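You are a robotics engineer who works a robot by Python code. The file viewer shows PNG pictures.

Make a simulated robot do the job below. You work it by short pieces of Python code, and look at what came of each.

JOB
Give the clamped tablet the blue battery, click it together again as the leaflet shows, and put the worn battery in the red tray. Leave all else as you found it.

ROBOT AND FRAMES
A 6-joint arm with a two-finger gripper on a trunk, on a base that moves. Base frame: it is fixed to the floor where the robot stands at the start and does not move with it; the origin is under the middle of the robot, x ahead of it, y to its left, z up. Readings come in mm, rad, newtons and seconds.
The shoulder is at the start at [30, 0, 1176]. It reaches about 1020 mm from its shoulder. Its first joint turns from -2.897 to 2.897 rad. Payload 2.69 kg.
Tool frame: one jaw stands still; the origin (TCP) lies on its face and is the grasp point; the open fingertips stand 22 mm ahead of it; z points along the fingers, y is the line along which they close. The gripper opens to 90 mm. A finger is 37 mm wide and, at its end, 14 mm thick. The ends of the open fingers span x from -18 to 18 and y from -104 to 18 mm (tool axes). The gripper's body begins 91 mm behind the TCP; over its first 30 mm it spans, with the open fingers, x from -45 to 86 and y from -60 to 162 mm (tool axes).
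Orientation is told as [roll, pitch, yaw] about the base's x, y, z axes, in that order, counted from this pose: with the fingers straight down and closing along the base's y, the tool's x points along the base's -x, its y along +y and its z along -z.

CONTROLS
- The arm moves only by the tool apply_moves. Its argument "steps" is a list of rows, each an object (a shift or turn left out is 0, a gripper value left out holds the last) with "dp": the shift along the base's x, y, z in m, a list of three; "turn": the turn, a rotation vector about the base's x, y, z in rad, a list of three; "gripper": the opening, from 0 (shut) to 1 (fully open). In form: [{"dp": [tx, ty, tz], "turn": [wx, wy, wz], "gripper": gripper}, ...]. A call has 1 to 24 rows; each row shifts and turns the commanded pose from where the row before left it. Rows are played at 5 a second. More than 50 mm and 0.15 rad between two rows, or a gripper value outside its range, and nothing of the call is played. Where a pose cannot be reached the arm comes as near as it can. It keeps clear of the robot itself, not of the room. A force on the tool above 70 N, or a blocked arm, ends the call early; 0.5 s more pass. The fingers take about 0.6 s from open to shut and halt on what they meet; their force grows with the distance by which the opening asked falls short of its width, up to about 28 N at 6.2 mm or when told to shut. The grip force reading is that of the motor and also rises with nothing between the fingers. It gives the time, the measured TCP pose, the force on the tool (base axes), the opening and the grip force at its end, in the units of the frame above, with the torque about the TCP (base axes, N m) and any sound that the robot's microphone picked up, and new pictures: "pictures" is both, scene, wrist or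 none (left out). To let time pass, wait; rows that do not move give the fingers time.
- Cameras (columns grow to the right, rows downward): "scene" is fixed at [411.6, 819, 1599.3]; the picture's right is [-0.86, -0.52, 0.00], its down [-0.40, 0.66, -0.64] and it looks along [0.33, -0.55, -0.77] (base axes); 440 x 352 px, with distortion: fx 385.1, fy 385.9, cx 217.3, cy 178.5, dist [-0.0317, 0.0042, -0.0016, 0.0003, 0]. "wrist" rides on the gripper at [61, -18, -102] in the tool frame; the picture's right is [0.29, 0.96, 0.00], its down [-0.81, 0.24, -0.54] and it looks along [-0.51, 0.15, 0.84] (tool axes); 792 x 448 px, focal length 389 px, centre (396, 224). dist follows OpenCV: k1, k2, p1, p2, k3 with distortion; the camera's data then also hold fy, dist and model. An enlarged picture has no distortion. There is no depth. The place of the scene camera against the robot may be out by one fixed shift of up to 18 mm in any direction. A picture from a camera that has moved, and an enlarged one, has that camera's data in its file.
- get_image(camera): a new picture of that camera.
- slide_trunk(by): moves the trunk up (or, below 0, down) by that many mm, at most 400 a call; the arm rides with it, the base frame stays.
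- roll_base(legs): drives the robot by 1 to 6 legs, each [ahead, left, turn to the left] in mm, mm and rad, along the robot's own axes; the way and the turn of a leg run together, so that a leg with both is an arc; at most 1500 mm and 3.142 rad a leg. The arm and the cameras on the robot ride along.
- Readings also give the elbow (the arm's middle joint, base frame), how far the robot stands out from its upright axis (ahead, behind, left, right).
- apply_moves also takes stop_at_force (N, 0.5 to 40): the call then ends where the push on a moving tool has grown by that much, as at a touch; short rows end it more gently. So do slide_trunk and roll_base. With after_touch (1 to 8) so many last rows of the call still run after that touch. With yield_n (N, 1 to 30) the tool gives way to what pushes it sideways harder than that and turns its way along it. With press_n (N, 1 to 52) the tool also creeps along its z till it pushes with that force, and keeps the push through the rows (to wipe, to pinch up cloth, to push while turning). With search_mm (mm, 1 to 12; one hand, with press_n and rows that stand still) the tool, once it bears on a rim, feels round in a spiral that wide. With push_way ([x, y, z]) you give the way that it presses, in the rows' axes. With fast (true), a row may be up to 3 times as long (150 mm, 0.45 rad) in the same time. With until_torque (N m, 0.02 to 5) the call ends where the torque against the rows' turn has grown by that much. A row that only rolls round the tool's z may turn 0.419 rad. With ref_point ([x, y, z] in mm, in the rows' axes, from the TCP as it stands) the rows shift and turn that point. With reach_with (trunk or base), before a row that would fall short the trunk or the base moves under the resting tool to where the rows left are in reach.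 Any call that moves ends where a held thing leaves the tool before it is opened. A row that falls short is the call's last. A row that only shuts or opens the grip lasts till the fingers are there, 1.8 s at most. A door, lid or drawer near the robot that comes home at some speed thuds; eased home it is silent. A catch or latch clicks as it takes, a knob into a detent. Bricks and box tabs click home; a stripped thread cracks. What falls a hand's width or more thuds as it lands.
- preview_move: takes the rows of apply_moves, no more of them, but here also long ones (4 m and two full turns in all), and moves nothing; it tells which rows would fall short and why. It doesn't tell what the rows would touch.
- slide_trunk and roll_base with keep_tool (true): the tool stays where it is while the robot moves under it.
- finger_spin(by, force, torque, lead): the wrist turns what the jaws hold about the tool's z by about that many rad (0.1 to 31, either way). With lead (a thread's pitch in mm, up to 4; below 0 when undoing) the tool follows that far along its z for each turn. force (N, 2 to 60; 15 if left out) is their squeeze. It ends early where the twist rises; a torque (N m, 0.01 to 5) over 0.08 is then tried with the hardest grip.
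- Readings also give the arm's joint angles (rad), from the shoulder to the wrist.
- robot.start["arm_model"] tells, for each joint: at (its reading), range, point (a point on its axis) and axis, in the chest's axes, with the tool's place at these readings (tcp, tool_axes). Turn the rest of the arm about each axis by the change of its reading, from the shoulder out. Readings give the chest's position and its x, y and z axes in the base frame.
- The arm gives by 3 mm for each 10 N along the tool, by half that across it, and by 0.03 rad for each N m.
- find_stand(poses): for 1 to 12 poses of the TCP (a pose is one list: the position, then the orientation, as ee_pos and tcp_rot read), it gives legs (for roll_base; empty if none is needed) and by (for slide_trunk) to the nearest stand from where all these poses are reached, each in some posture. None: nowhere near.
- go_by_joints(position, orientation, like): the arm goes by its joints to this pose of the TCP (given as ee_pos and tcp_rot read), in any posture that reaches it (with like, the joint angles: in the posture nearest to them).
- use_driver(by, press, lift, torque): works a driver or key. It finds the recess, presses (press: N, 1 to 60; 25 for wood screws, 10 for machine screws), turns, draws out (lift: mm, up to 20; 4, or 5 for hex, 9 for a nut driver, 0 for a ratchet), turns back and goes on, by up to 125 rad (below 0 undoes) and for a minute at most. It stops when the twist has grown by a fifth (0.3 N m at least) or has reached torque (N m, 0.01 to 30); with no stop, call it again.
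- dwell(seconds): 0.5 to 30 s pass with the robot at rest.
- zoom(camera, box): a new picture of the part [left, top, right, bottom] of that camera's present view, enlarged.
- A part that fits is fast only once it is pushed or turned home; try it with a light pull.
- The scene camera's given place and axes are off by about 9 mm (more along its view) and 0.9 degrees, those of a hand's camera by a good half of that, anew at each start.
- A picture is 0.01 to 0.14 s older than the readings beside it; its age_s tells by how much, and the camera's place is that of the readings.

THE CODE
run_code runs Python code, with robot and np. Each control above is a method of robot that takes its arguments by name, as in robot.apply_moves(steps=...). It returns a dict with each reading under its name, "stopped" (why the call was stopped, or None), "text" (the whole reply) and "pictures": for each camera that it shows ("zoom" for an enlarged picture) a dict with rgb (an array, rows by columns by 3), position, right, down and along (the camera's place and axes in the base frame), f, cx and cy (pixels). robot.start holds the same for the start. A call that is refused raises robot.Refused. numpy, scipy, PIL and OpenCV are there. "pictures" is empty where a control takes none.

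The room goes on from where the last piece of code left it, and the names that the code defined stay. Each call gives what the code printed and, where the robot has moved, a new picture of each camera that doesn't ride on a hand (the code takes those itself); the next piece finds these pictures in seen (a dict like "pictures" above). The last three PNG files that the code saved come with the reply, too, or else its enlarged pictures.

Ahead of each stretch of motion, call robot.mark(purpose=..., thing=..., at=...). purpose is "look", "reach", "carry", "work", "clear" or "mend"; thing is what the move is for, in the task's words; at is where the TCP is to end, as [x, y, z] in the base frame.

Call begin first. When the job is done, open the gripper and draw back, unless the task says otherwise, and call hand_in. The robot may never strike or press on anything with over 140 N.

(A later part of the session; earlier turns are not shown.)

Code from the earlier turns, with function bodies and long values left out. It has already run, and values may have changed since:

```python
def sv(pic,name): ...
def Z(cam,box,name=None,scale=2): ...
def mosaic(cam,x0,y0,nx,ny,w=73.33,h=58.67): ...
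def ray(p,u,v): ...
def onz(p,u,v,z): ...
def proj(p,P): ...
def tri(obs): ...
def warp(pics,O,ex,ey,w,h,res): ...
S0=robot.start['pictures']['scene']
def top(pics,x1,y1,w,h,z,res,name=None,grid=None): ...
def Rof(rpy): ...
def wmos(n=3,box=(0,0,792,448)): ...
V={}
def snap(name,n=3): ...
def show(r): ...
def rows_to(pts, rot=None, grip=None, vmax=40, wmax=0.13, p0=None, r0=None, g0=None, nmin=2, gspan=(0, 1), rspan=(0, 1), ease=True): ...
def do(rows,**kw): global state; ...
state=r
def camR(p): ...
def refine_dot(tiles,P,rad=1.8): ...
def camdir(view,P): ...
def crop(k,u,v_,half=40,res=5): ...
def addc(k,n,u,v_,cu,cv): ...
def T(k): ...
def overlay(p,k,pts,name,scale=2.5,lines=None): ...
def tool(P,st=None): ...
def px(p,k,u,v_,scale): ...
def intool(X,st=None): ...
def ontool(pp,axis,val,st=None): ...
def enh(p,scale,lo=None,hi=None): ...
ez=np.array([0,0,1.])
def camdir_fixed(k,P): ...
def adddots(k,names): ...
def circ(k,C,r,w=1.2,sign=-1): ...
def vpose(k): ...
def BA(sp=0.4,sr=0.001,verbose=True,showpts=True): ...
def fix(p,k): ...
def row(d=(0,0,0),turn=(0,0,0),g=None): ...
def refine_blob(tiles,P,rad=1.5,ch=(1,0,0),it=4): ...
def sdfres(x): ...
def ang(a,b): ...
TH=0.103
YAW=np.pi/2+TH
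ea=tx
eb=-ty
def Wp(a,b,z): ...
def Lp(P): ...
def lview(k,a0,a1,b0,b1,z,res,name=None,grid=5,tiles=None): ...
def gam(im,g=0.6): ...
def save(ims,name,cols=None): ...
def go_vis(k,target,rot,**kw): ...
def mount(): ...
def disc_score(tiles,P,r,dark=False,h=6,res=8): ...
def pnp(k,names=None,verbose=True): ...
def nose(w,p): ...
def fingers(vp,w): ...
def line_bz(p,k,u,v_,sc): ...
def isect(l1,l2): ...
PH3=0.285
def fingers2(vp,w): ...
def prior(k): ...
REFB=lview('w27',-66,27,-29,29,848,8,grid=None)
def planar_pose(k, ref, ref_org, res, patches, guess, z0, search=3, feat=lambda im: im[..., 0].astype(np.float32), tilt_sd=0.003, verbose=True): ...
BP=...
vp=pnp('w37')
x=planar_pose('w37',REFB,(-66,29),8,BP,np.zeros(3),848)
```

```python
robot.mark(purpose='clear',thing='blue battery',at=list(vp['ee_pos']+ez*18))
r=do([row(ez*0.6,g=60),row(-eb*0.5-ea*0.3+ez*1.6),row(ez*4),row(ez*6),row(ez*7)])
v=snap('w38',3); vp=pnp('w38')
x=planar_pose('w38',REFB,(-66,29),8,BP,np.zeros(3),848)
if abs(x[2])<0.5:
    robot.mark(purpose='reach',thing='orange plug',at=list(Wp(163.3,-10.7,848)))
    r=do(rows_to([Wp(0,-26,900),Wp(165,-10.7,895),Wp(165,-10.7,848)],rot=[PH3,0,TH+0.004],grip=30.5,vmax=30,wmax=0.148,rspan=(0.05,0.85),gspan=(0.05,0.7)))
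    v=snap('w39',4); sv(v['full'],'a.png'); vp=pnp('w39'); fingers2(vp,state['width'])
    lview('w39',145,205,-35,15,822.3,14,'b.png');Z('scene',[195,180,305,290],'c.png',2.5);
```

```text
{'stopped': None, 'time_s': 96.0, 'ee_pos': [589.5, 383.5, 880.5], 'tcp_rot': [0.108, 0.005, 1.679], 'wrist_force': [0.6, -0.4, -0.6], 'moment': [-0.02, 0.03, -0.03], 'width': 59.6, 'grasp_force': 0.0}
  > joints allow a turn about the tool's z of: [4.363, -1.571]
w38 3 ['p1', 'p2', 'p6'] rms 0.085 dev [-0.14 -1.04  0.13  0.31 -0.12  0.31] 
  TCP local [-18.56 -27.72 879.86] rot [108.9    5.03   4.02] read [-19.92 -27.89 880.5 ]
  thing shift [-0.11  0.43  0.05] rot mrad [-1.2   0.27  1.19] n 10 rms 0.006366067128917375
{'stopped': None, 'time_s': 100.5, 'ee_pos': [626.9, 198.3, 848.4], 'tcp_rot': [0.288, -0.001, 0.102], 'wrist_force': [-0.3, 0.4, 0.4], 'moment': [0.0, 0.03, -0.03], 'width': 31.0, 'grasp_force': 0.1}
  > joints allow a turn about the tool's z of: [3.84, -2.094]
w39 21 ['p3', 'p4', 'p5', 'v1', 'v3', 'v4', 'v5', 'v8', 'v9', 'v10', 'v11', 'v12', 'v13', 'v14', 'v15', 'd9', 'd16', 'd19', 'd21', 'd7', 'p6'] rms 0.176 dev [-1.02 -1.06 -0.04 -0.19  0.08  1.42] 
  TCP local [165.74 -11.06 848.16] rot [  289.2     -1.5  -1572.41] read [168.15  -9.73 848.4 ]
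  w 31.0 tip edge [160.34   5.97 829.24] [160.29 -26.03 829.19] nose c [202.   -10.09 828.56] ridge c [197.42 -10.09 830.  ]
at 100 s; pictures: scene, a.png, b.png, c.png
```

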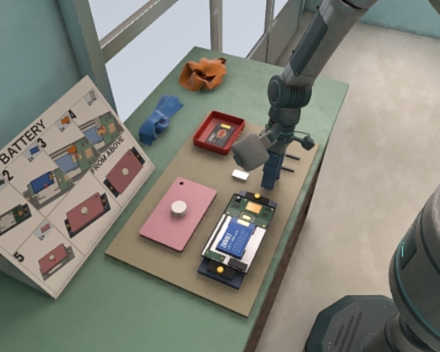

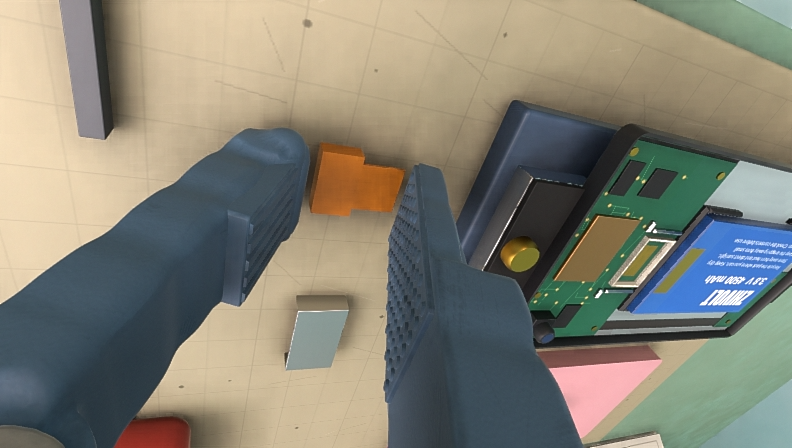

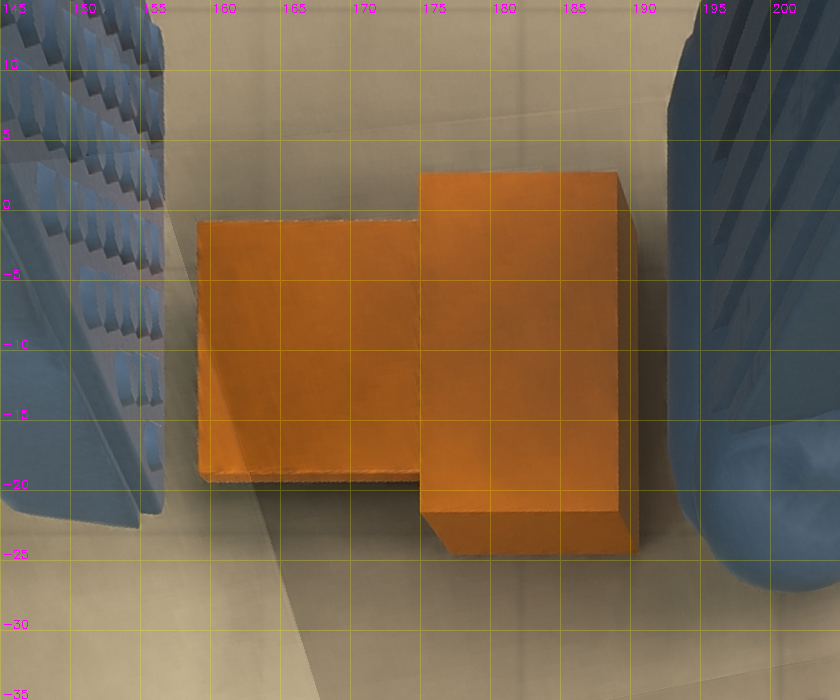

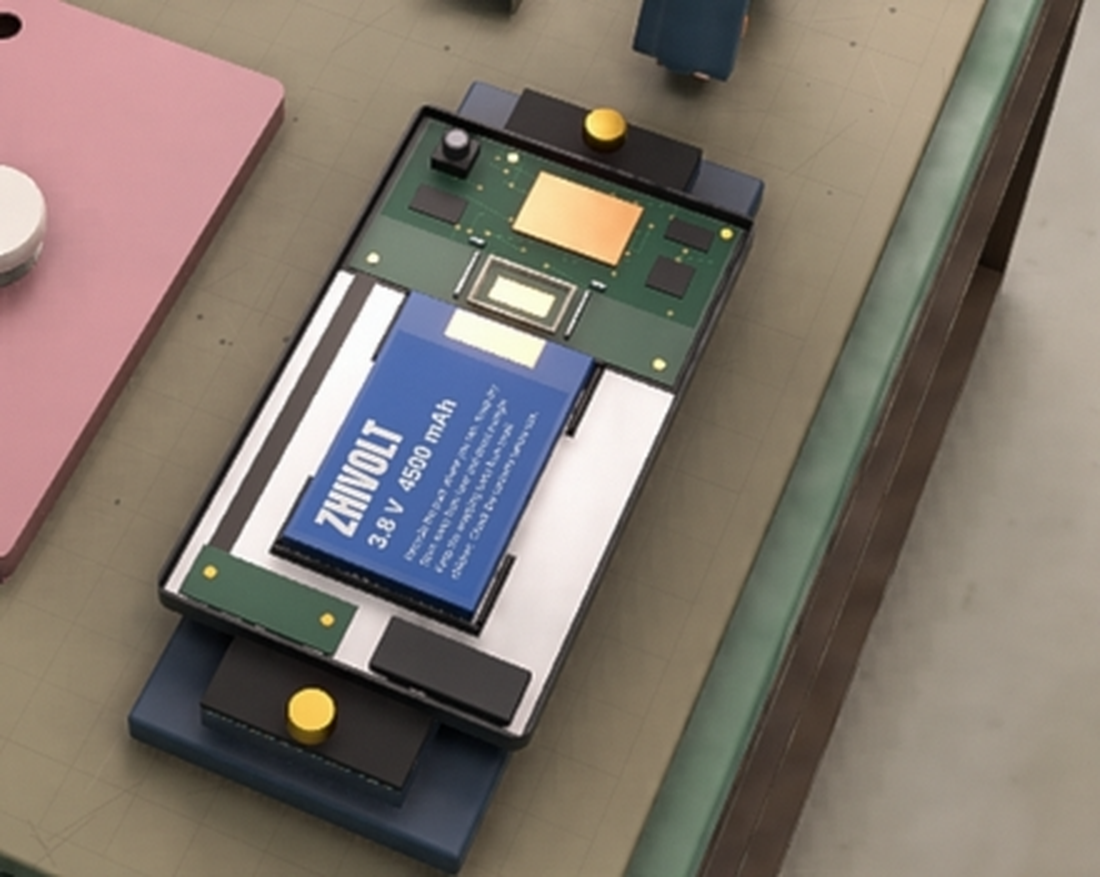

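```python
robot.mark(purpose='reach',thing='orange plug',at=list(Wp(163.5,-10.6,839)))
r=do([row(-ea*1.4+eb*0.4-ez*1.2,g=33.5),row(-ea*0.8-ez*2.0),row(-ez*2.0,g=29.5),row(-ez*1.4)],stop_at_force=3)
v=snap('w40',3); vp=pnp('w40'); fingers2(vp,state['width'])
lview('w40',145,205,-35,15,822.7,14,'b.png');
```

```text
{'stopped': None, 'time_s': 101.8, 'ee_pos': [624.7, 201.7, 840.0], 'tcp_rot': [0.29, 0.001, 0.101], 'wrist_force': [-0.1, -0.4, -0.5], 'moment': [-0.06, 0.0, -0.01], 'width': 29.3, 'grasp_force': 0.1}
  > joints allow a turn about the tool's z of: [3.84, -2.094]
w40 23 ['p1', 'p2', 'p3', 'p4', 'p5', 'v1', 'v3', 'v4', 'v5', 'v8', 'v9', 'v10', 'v11', 'v12', 'v13', 'v14', 'v15', 'd9', 'd16', 'd19', 'd21', 'd7', 'p6'] rms 0.172 dev [-1.34  0.28 -0.02 -0.12 -0.8   0.89] 
  TCP local [162.98 -10.44 841.35] rot [  289.92     0.81 -1573.03] read [164.54 -11.57 840.  ]
  w 29.3 tip edge [157.57   6.56 822.4 ] [157.5  -25.44 822.42] nose c [197.63  -9.53 822.34] ridge c [193.07  -9.52 823.87]
at 102 s; pictures: scene, b.png
```

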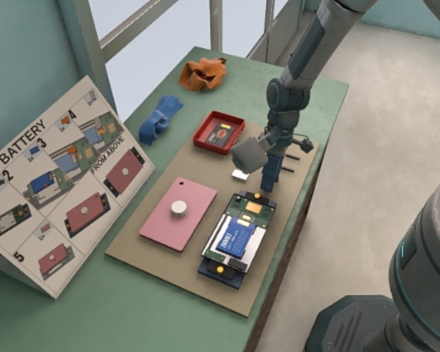

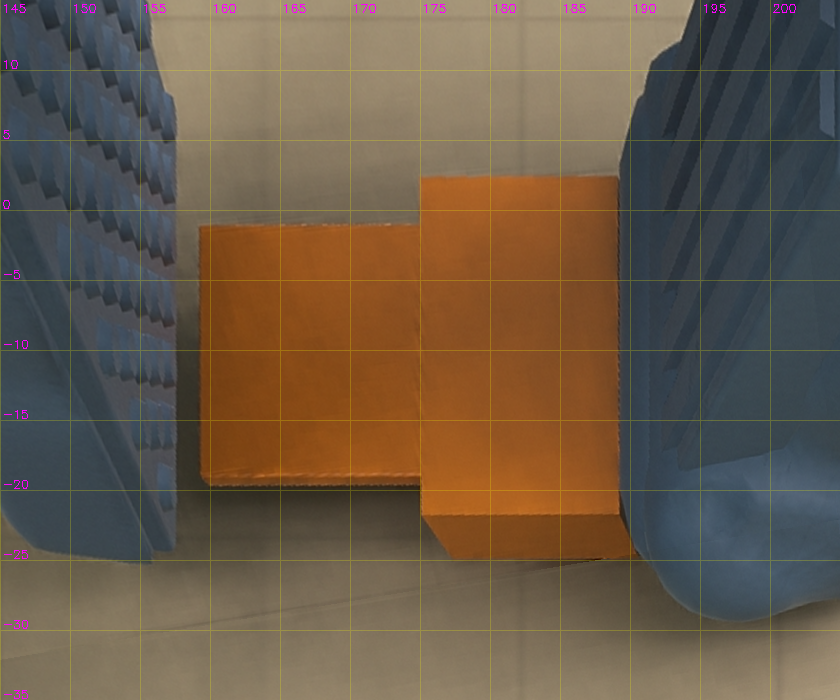

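```python
r=do([row(ea*0.5-ez*1.1,ez*0.004),row(ea*0.1-ez*0.8),row(-ez*0.6),row(),row()])
v=snap('w41',3); vp=pnp('w41'); fingers2(vp,state['width'])
if vp['ee_pos'][2]<839.45:
    r=do([row(g=25),row(),row(g=22),row(),row()])
    v=snap('w42',3); vp=pnp('w42'); fingers2(vp,state['width'])
Z('wrist',[240,90,460,230],'a.png',2);
```

```text
{'stopped': None, 'time_s': 102.9, 'ee_pos': [627.2, 200.6, 837.9], 'tcp_rot': [0.287, 0.001, 0.101], 'wrist_force': [-1.1, 0.1, 2.5], 'moment': [-0.08, -0.02, -0.03], 'width': 28.8, 'grasp_force': 0.0}
  > mean force: [-0.47, -0.45, 2.2]
  > joints allow a turn about the tool's z of: [3.84, -2.094]
w41 22 ['p1', 'p3', 'p4', 'p5', 'v1', 'v3', 'v4', 'v5', 'v8', 'v9', 'v10', 'v11', 'v12', 'v13', 'v14', 'v15', 'd9', 'd19', 'd21', 'd1', 'd2', 'p6'] rms 0.164 dev [ 0.1  -0.19 -0.98  0.5  -1.41  0.78] 
  TCP local [164.   -10.11 839.72] rot [  286.35     1.19 -1573.27] read [165.89  -9.2  837.9 ]
  w 28.8 tip edge [158.67   6.88 820.75] [158.59 -25.12 820.79] nose c [198.25  -9.22 821.03] ridge c [193.7   -9.21 822.57]
at 103 s; pictures: scene, a.png
```

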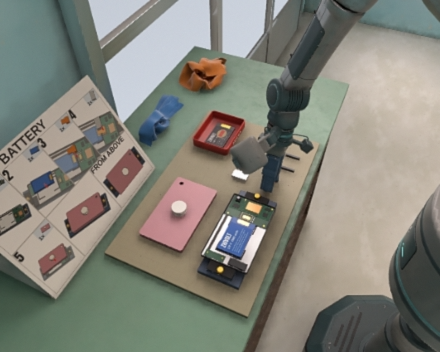

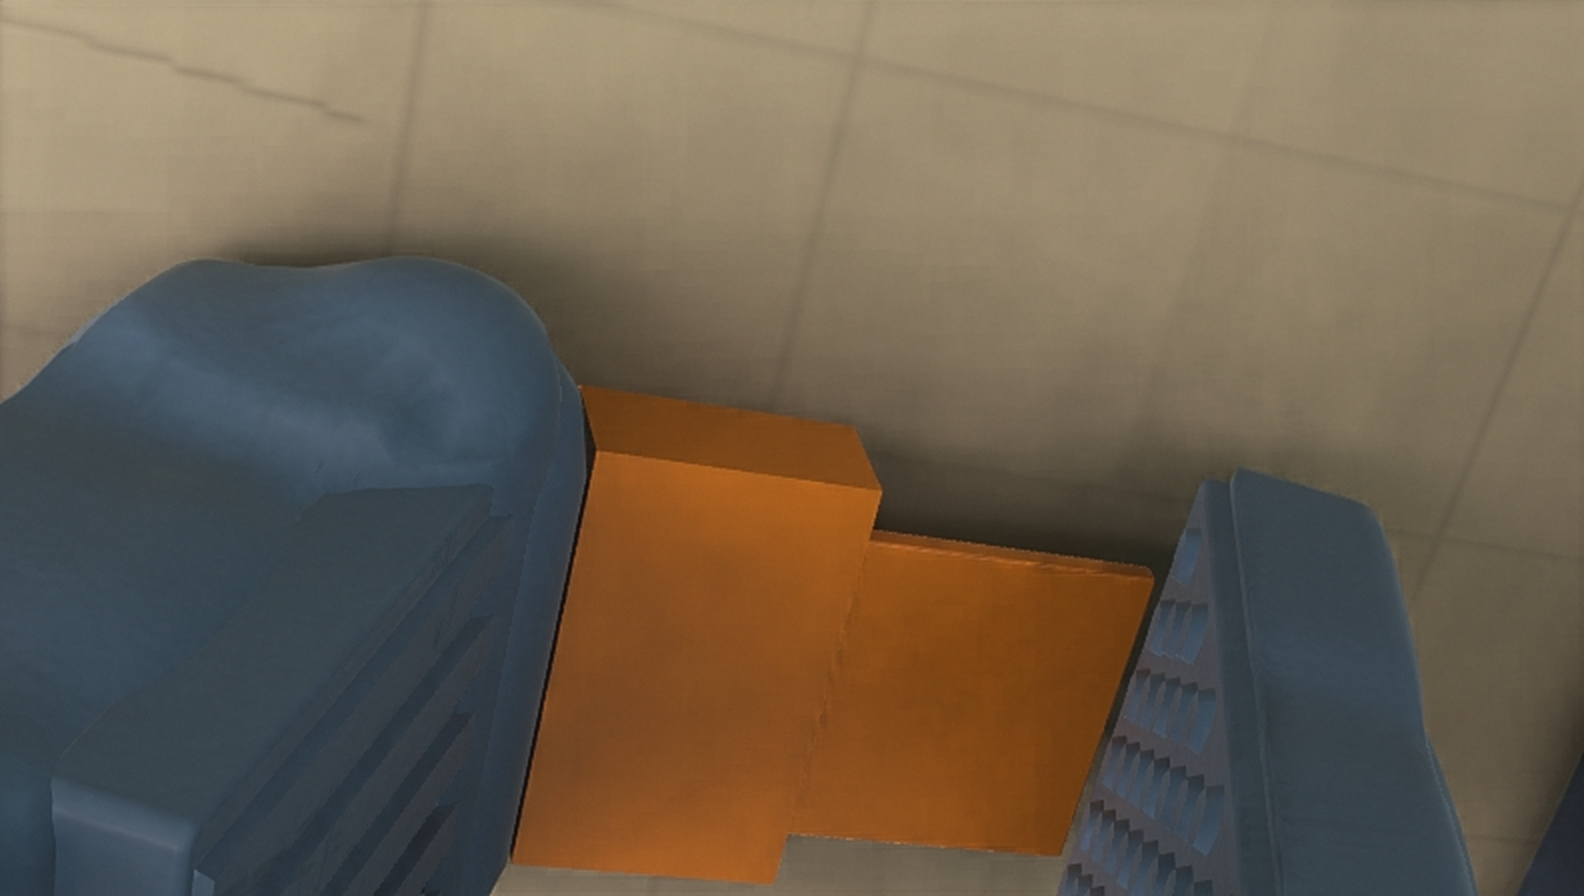

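```python
r=do([row(ea*0.3-ez*0.8),row(),row(g=25),row(),row(),row(g=22),row(),row()])
v=snap('w42',3); vp=pnp('w42'); fingers2(vp,state['width'])
Z('wrist',[240,90,460,230],'a.png',2);
```

```text
{'stopped': None, 'time_s': 105.0, 'ee_pos': [626.1, 199.0, 837.8], 'tcp_rot': [0.287, -0.003, 0.106], 'wrist_force': [0.1, 0.1, 2.7], 'moment': [-0.06, -0.02, 0.02], 'width': 27.4, 'grasp_force': 26.8}
  > mean force: [0.02, -1.24, 4.3]
  > joints allow a turn about the tool's z of: [3.84, -2.094]
w42 21 ['p1', 'p3', 'p4', 'p5', 'v1', 'v3', 'v4', 'v5', 'v8', 'v9', 'v10', 'v11', 'v12', 'v13', 'v14', 'v15', 'd9', 'd19', 'd21', 'd7', 'p6'] rms 0.157 dev [-0.53 -0.05  0.29  0.1  -0.27  2.35] 
  TCP local [164.96 -10.27 838.87] rot [  288.61    -1.65 -1569.95] read [167.37 -10.46 837.8 ]
  w 27.4 tip edge [159.53   6.76 819.96] [159.56 -25.24 819.9 ] nose c [197.86  -9.21 820.63] ridge c [193.34  -9.21 822.25]
at 105 s; pictures: scene, a.png
```

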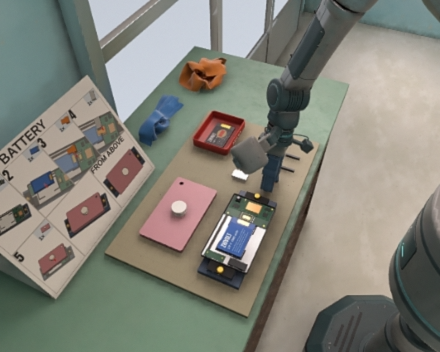

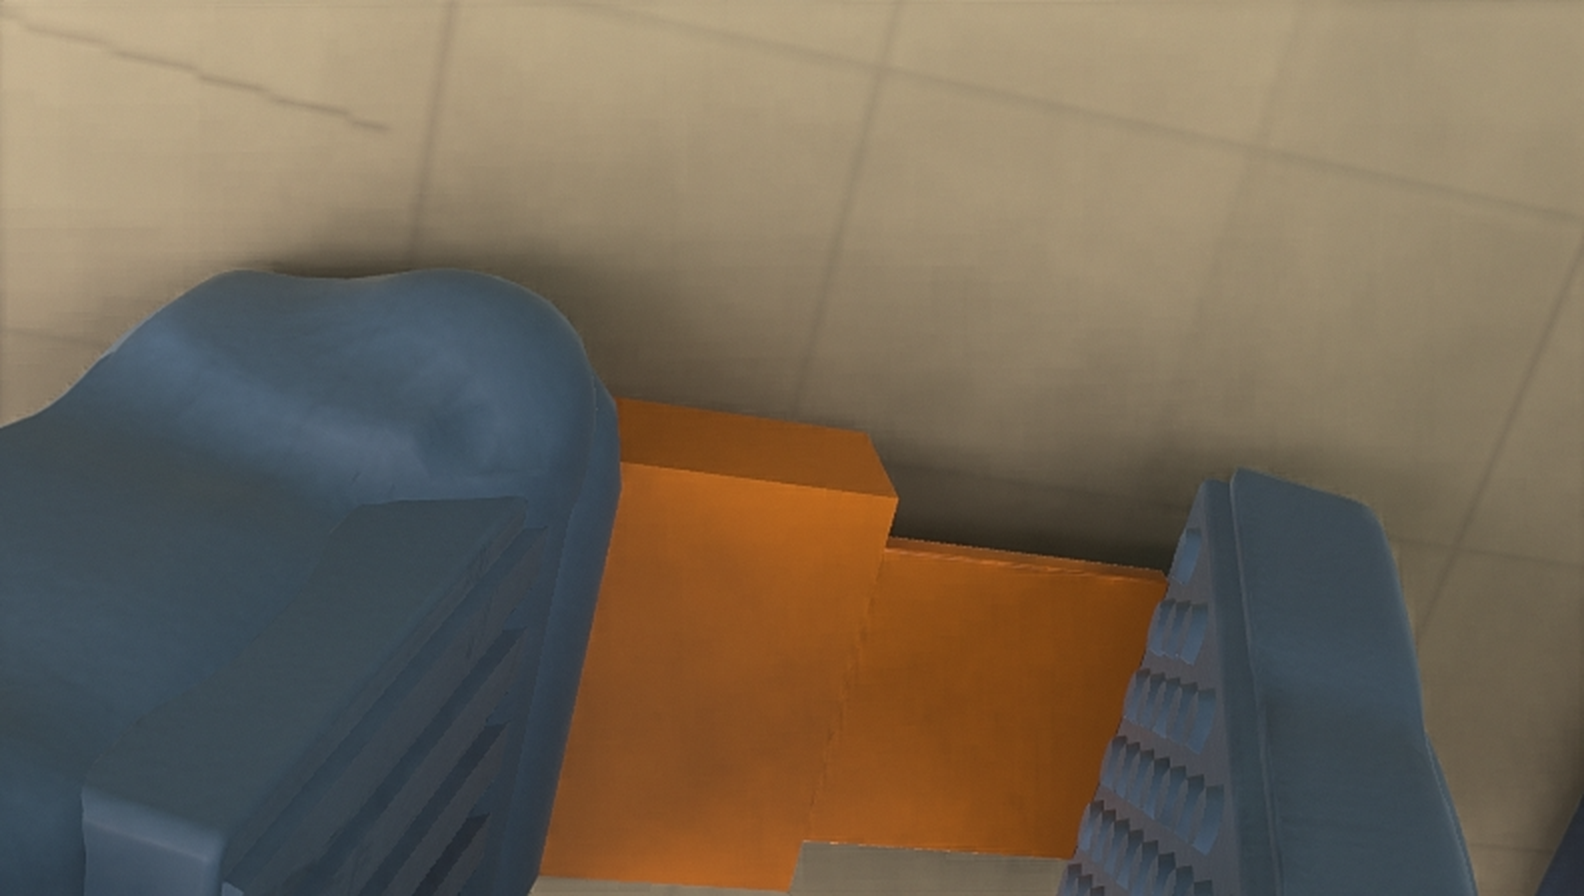

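```python
robot.mark(purpose='carry',thing='orange plug',at=list(Wp(22.6,-1,866.6)))
r=do(go_vis('w42',[Wp(165,-10.3,893),Wp(23,-1,891),Wp(23,-1,872.5)],[PH3,0,TH+0.002],vmax=24))
v=snap('w43',4); vp=pnp('w43'); fingers2(vp,state['width'])
zt=850.2+vp['ee_pos'][2]-866.5
save([lview('w22',15,55,-20,20,850.2,20),lview('w43',15,55,-20,20,zt,20)],'b.png')
Z('wrist',[240,90,460,230],'a.png',1.5);
```

```text
{'stopped': None, 'time_s': 107.7, 'ee_pos': [618.9, 343.2, 870.4], 'tcp_rot': [0.292, -0.002, 0.105], 'wrist_force': [-0.8, 0.2, 0.4], 'moment': [0.0, -0.02, 0.02], 'width': 27.4, 'grasp_force': 27.4}
  > joints allow a turn about the tool's z of: [3.491, -2.443]
w43 8 ['p2', 'p3', 'v8', 'v9', 'v14', 'v15', 'd16', 'p6'] rms 0.173 dev [-1.   -0.48  0.42  0.5  -1.6   0.67] 
  TCP local [ 21.77  -2.1  870.44] rot [  290.72    -2.21 -1570.21] read [ 23.19  -2.79 870.4 ]
  w 27.4 tip edge [ 16.3   14.93 851.55] [ 16.32 -17.07 851.48] nose c [ 54.63  -1.04 852.14] ridge c [ 50.11  -1.05 853.77]
at 108 s; pictures: scene, b.png, a.png
```

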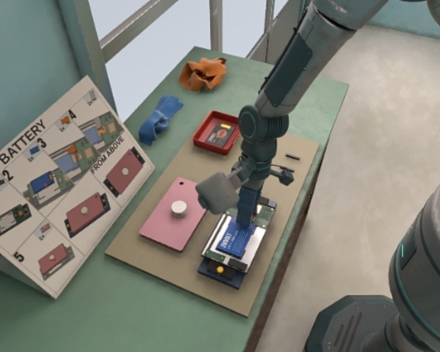

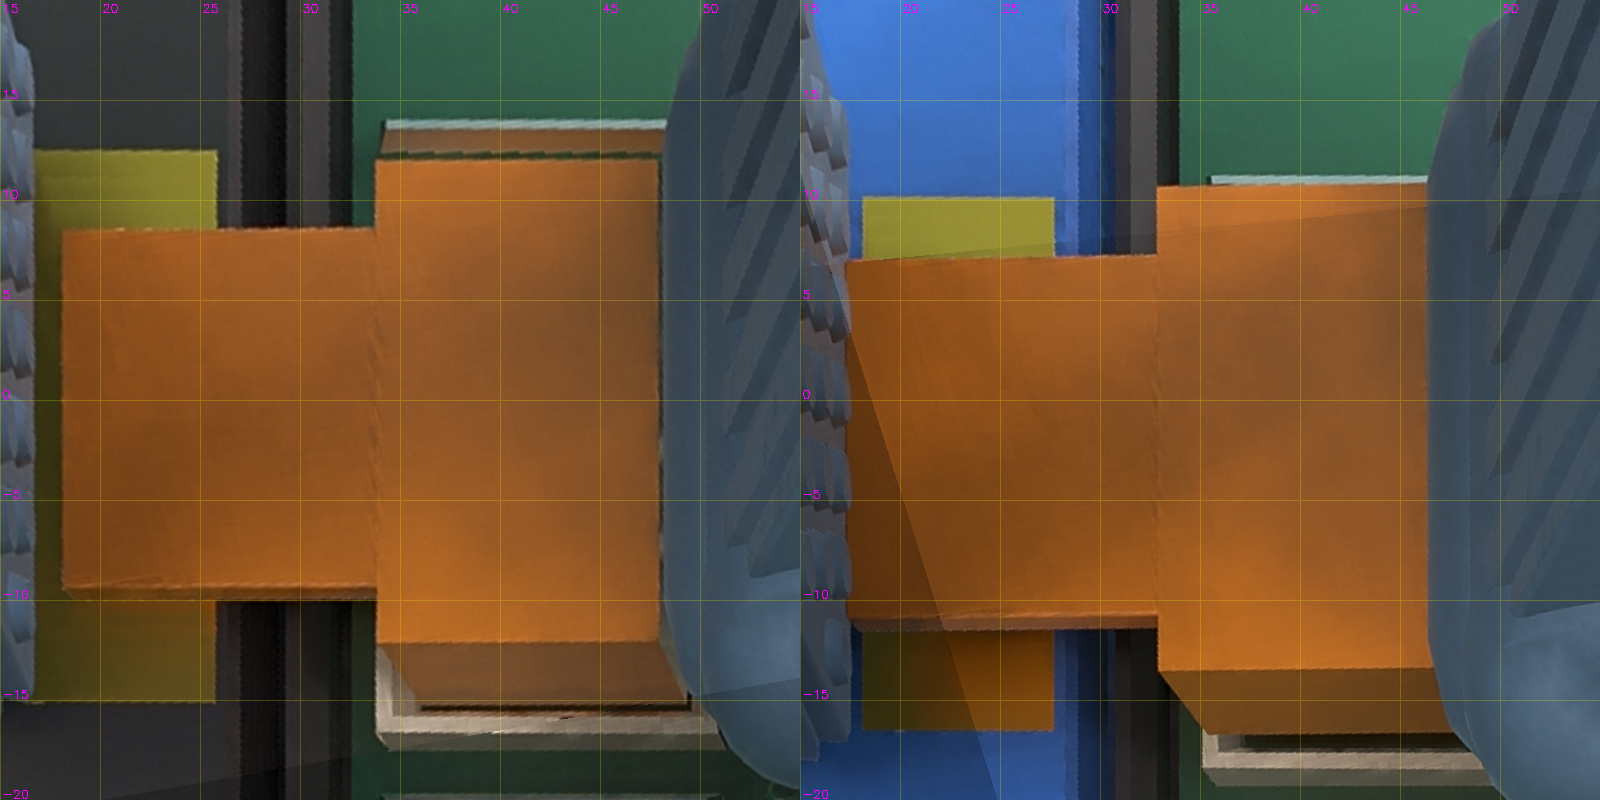

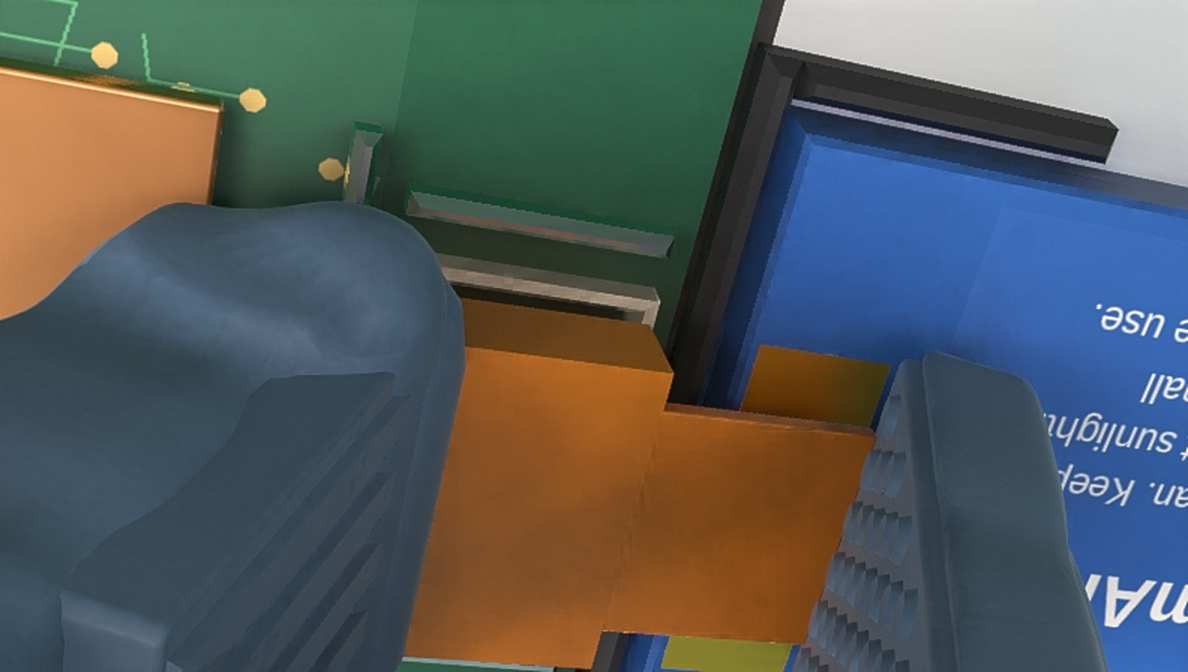

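```python
r=do([row(ea*0.6+eb*1.0-ez*0.5),row(ea*0.25+eb*0.5-ez*0.9)])
v=snap('w44',3); vp=pnp('w44'); fingers2(vp,state['width'])
e=np.array([22.62,-0.6])-Lp(vp['ee_pos'])[:2]; print(e)
if np.abs(e).max()<0.8:
    robot.mark(purpose='work',thing='orange plug',at=list(Wp(22.6,-0.6,866.5)))
    dz=vp['ee_pos'][2]-866.5+3.0
    r=do([row(ea*e[0]*0.8+eb*e[1]*0.8-ez*0.6)]+[row(-ez*(dz-0.6)/6)]*6+[row(),row()],stop_at_force=14)
    v=snap('w45',3); vp=pnp('w45'); fingers2(vp,state['width'])
k=list(V)[-1]
save([lview('w22',15,55,-20,20,850.2,20),lview(k,15,55,-20,20,850.2,20)],'b.png')
```

```text
{'stopped': None, 'time_s': 108.6, 'ee_pos': [622.5, 342.0, 869.6], 'tcp_rot': [0.292, -0.002, 0.105], 'wrist_force': [0.2, -0.7, 0.5], 'moment': [0.04, 0.01, 0.0], 'width': 27.4, 'grasp_force': 26.9}
  > joints allow a turn about the tool's z of: [3.491, -2.443]
w44 7 ['p3', 'v8', 'v14', 'v15', 'd16', 'd3', 'p6'] rms 0.17 dev [ 0.27 -1.8   0.2   0.78 -2.58  0.41] 
  TCP local [ 21.85  -0.57 869.42] rot [  289.4     -0.51 -1570.74] read [ 24.76   0.67 869.6 ]
  w 27.4 tip edge [ 16.42  16.44 850.49] [ 16.42 -15.56 850.47] nose c [ 54.73   0.44 851.16] ridge c [ 50.21   0.44 852.78]
[ 0.77 -0.03]
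{'stopped': None, 'time_s': 110.6, 'ee_pos': [622.8, 342.5, 866.7], 'tcp_rot': [0.285, -0.002, 0.103], 'wrist_force': [-0.5, 1.3, 9.8], 'moment': [-0.21, -0.01, -0.04], 'width': 26.8, 'grasp_force': 26.9}
  > mean force: [-1.17, 1.39, 8.89]
  > joints allow a turn about the tool's z of: [3.491, -2.443]
w45 9 ['p1', 'p2', 'p3', 'v8', 'v14', 'v15', 'd16', 'd3', 'p6'] rms 0.147 dev [-0.98 -0.78  0.23  0.82 -1.6   1.35] 
  TCP local [ 22.26   0.39 866.84] rot [  283.42    -0.02 -1570.83] read [ 24.29   1.02 866.7 ]
  w 26.8 tip edge [ 16.95  17.39 847.87] [ 16.95 -14.61 847.87] nose c [ 54.7    1.39 849.01] ridge c [ 50.18   1.39 850.63]
at 111 s; pictures: scene, b.png
```

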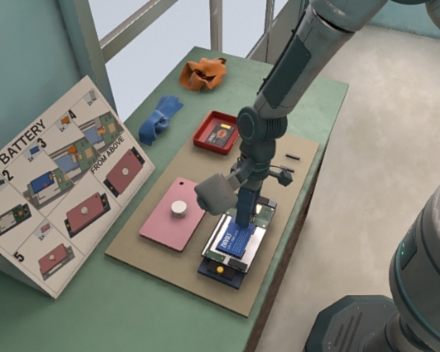

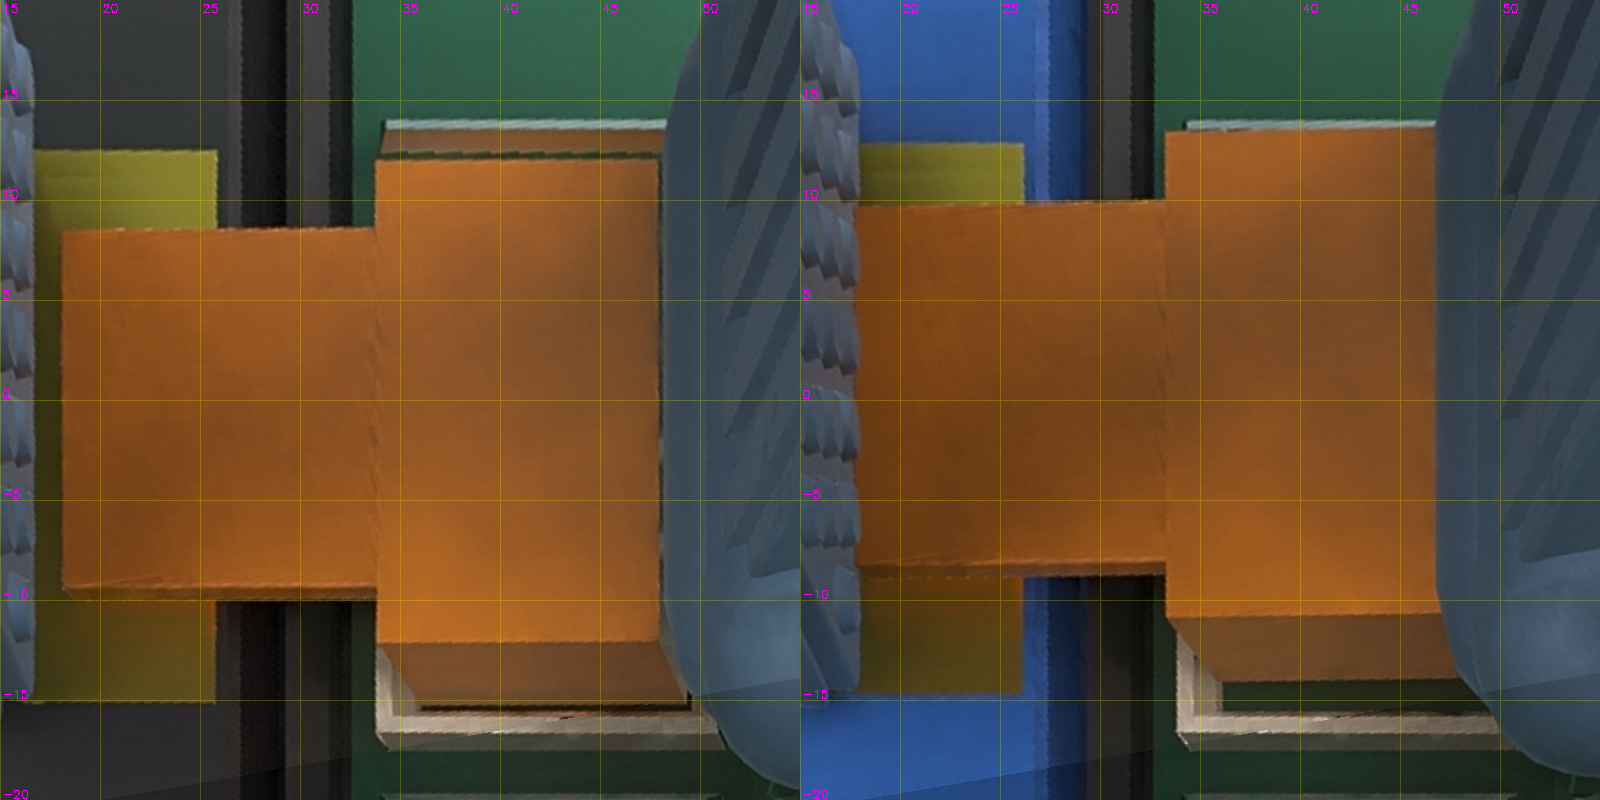

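```python
r=do([row(-eb*0.7+ez*0.8),row(-eb*0.7+ea*0.1),row(),row(-ez*0.8),row(),row()])
v=snap('w46',3); vp=pnp('w46'); fingers2(vp,state['width'])
save([lview('w22',15,55,-20,20,850.2,20),lview('w46',15,55,-20,20,850.2,20)],'b.png')
```

```text
{'stopped': None, 'time_s': 111.9, 'ee_pos': [622.7, 342.5, 866.7], 'tcp_rot': [0.285, -0.004, 0.105], 'wrist_force': [0.9, 0.7, 9.0], 'moment': [-0.18, -0.02, -0.03], 'width': 26.8, 'grasp_force': 26.8}
  > mean force: [0.81, 1.19, 8.76]
  > joints allow a turn about the tool's z of: [3.491, -2.443]
w46 9 ['p1', 'p2', 'p3', 'v8', 'v14', 'v15', 'd16', 'd3', 'p6'] rms 0.147 dev [-0.9  -0.81  0.24  0.75 -2.27  1.6 ] 
  TCP local [ 22.24   0.26 866.8 ] rot [  282.74    -2.27 -1570.03] read [ 24.28   0.92 866.7 ]
  w 26.8 tip edge [ 16.92  17.3  847.86] [ 16.95 -14.7  847.79] nose c [ 54.69   1.33 848.99] ridge c [ 50.17   1.32 850.61]
at 112 s; pictures: scene, b.png
```

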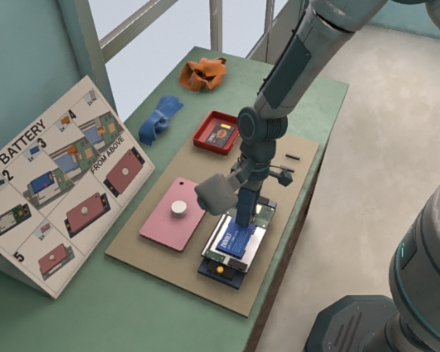

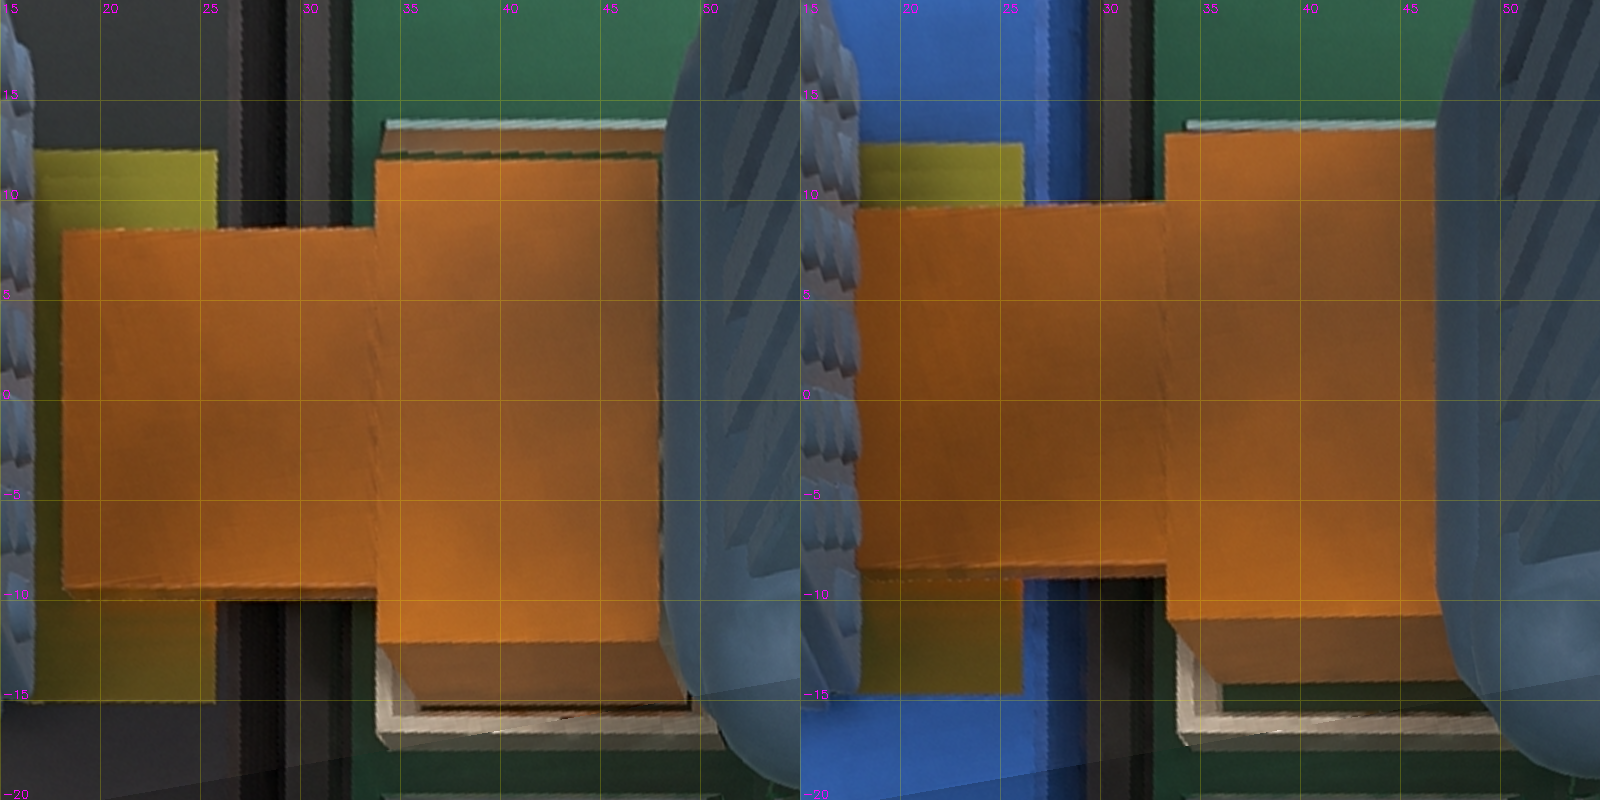

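```python
r=do([row(ez*1.6),row(-eb*0.6+ez*1.5+ea*0.1),row(-eb*0.4),row()])
v=snap('w47',3); vp=pnp('w47'); fingers2(vp,state['width'])
e=np.array([22.5,-0.65])-Lp(vp['ee_pos'])[:2]; print(e)
if np.abs(e).max()<0.6:
    dz=vp['ee_pos'][2]-866.5+3.2
    r=do([row(ea*e[0]*0.6+eb*e[1]*0.6-ez*0.5,-np.cross(ea,ez)*0.0)]+[row(-ez*(dz-0.5)/4)]*4+[row(),row()],stop_at_force=14)
    v=snap('w48',3); vp=pnp('w48'); fingers2(vp,state['width'])
k=list(V)[-1]
save([lview('w22',15,55,-20,20,850.2,20),lview(k,15,55,-20,20,850.2,20)],'b.png')
```

```text
{'stopped': None, 'time_s': 112.8, 'ee_pos': [620.8, 341.8, 865.5], 'tcp_rot': [0.287, -0.002, 0.105], 'wrist_force': [1.0, -0.1, 1.3], 'moment': [-0.02, -0.03, 0.01], 'width': 27.2, 'grasp_force': 27.0}
  > joints allow a turn about the tool's z of: [3.491, -2.443]
w47 10 ['p1', 'p2', 'p3', 'v8', 'v9', 'v14', 'v15', 'd16', 'd3', 'p6'] rms 0.141 dev [-0.16 -0.33 -0.11  0.52 -1.2   2.18] 
  TCP local [ 22.45  -1.35 867.07] rot [  287.44    -1.42 -1570.03] read [ 24.78  -1.05 865.5 ]
  w 27.2 tip edge [ 17.05  15.67 848.15] [ 17.07 -16.33 848.1 ] nose c [ 55.19  -0.3  848.95] ridge c [ 50.67  -0.3  850.57]
[0.05 0.7 ]
at 113 s; pictures: scene, b.png
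```

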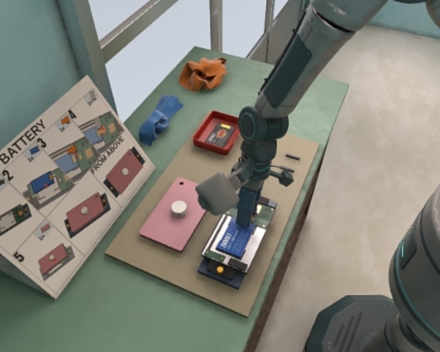

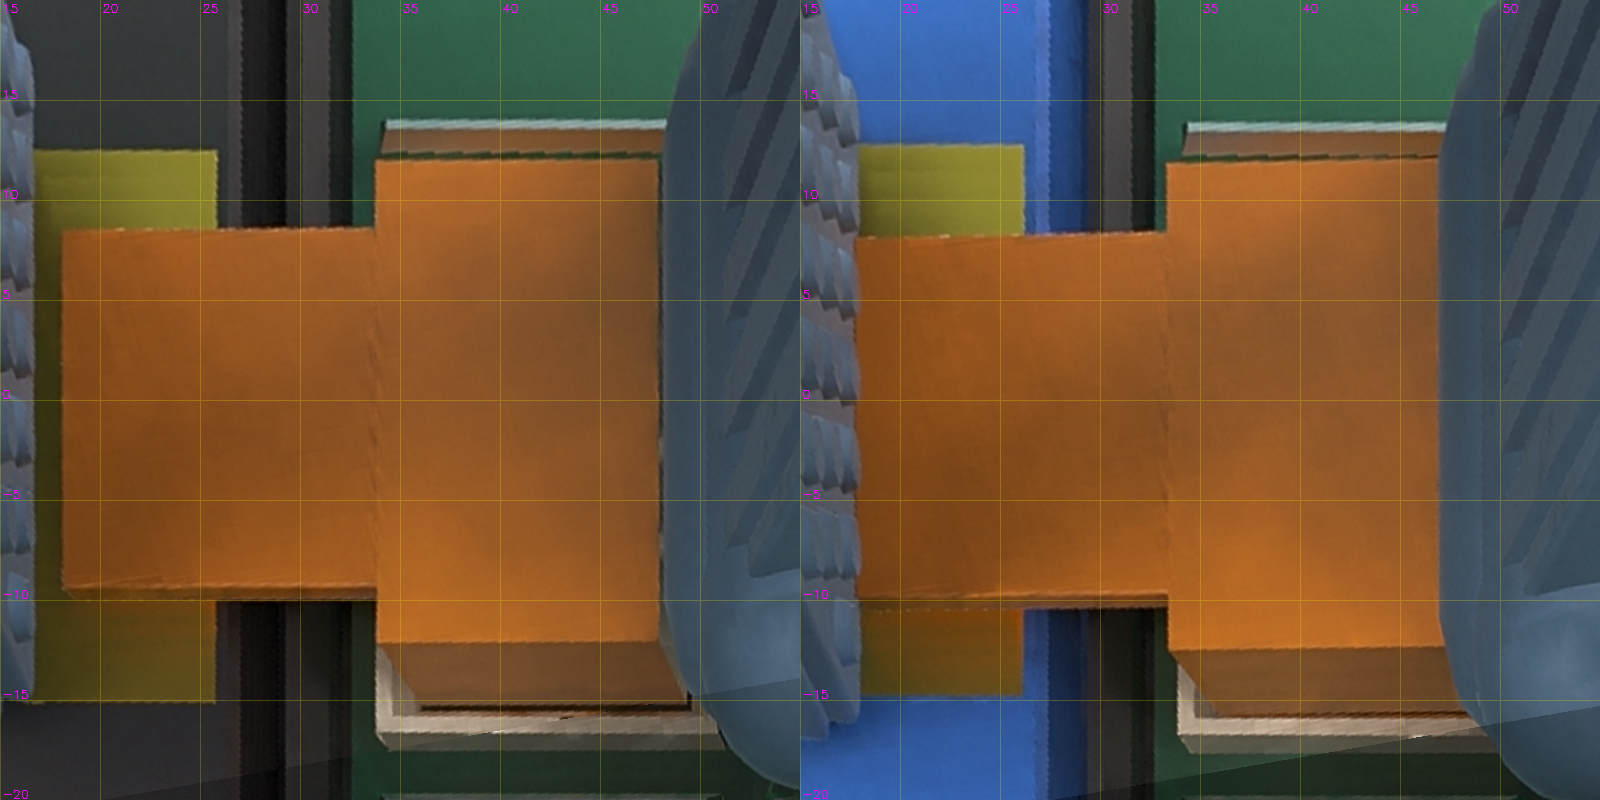

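```python
r=do([row(eb*0.5+ea*0.2-ez*0.2),row(-ez*0.6),row(-ez*1.0),row(-ez*1.0),row(-ez*1.0),row(),row()],stop_at_force=15)
v=snap('w48',3); vp=pnp('w48'); fingers2(vp,state['width'])
save([lview('w22',15,55,-20,20,850.2,20),lview('w48',15,55,-20,20,850.2,20)],'b.png')
```

```text
{'stopped': None, 'time_s': 114.4, 'ee_pos': [620.9, 341.7, 865.0], 'tcp_rot': [0.287, -0.001, 0.105], 'wrist_force': [-0.3, 1.5, 9.6], 'moment': [-0.15, 0.02, 0.0], 'width': 26.9, 'grasp_force': 26.6}
  > mean force: [-0.26, 1.19, 9.09]
  > joints allow a turn about the tool's z of: [3.491, -2.269]
w48 10 ['p1', 'p2', 'p3', 'v8', 'v9', 'v14', 'v15', 'd16', 'd3', 'p6'] rms 0.14 dev [ 0.3  -0.04 -0.71  0.16 -2.28  0.78] 
  TCP local [ 22.61  -1.32 866.64] rot [  284.62    -0.06 -1570.62] read [ 24.89  -0.96 865.  ]
  w 26.9 tip edge [ 17.27  15.68 847.68] [ 17.28 -16.32 847.68] nose c [ 55.12  -0.31 848.73] ridge c [ 50.6   -0.31 850.36]
at 114 s; pictures: scene, b.png
```

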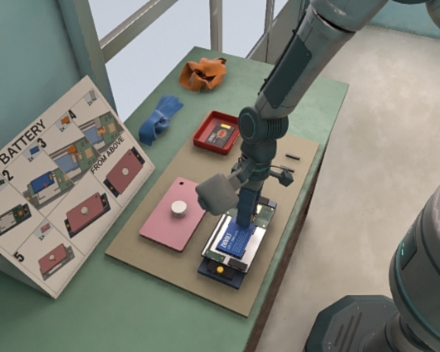

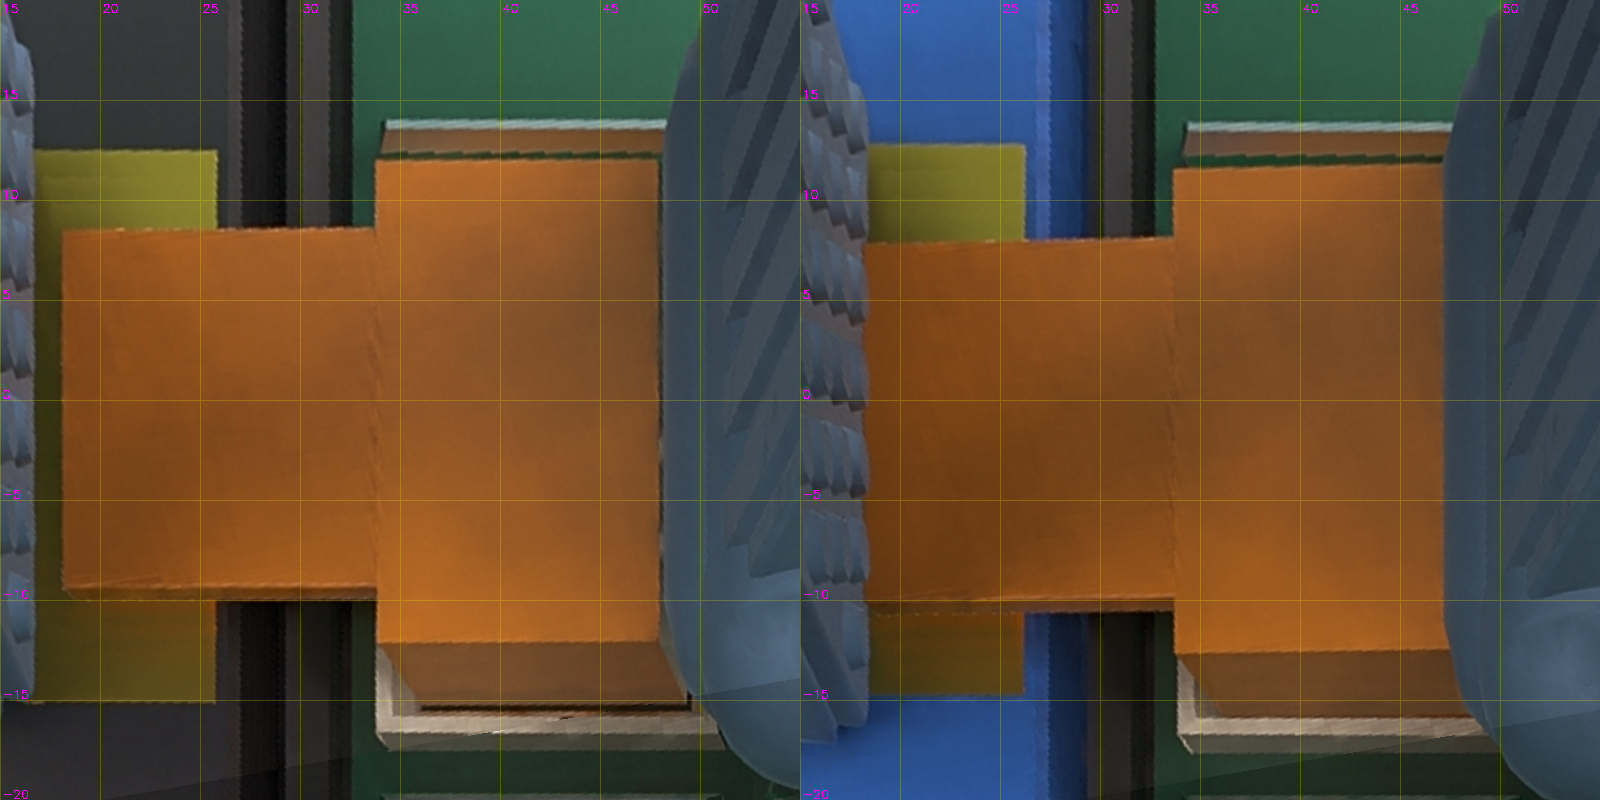

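```python
robot.mark(purpose='work',thing='orange plug',at=list(Wp(43,-1,869.8)))
r=do([row(ez*2.0),row(ez*1.0,g=30.5),row(ez*1.5-ea*0.3),row(ez*3)])
p0=Wp(22.5,-0.9,871.3)
r=do(rows_to([Wp(27,-1,878),Wp(43,-1,878),Wp(43,-1,873)],rot=[0.10,0,TH],p0=p0,r0=[0.288,0,TH+0.002],vmax=7,wmax=0.06,rspan=(0,0.8)))
v=snap('w49',3); vp=pnp('w49'); fingers2(vp,state['width'])
sv(v['full'],'a.png');Z('scene',[225,192,275,232],'c.png',2)
save([lview('w22',15,55,-20,20,850.2,20),lview('w49',15,55,-20,20,850.2,20)],'b.png')
```

```text
{'stopped': None, 'time_s': 115.7, 'ee_pos': [620.2, 341.4, 869.2], 'tcp_rot': [0.285, 0.001, 0.104], 'wrist_force': [-0.6, -0.5, -0.2], 'moment': [-0.01, -0.02, 0.03], 'width': 30.2, 'grasp_force': 0.0}
  > joints allow a turn about the tool's z of: [3.491, -2.443]
{'stopped': None, 'time_s': 117.1, 'ee_pos': [621.3, 321.5, 871.1], 'tcp_rot': [0.098, 0.005, 0.105], 'wrist_force': [-0.9, 0.0, -0.6], 'moment': [0.02, -0.04, -0.02], 'width': 30.2, 'grasp_force': 0.0}
  > joints allow a turn about the tool's z of: [3.142, -2.793]
w49 12 ['p1', 'p2', 'p3', 'v1', 'v3', 'v8', 'v9', 'v10', 'v14', 'v15', 'd2', 'p6'] rms 0.125 dev [-0.99  0.24 -0.32  0.43 -1.85 -0.2 ] 
  TCP local [ 43.11  -1.64 871.87] rot [   96.47     4.5  -1570.17] read [ 45.03  -2.64 871.1 ]
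  w 30.2 tip edge [ 41.4   15.27 852.16] [ 41.42 -16.73 852.31] nose c [ 81.65  -0.67 859.71] ridge c [ 76.89  -0.67 860.29]
at 117 s; pictures: scene, a.png, c.png, b.png
```

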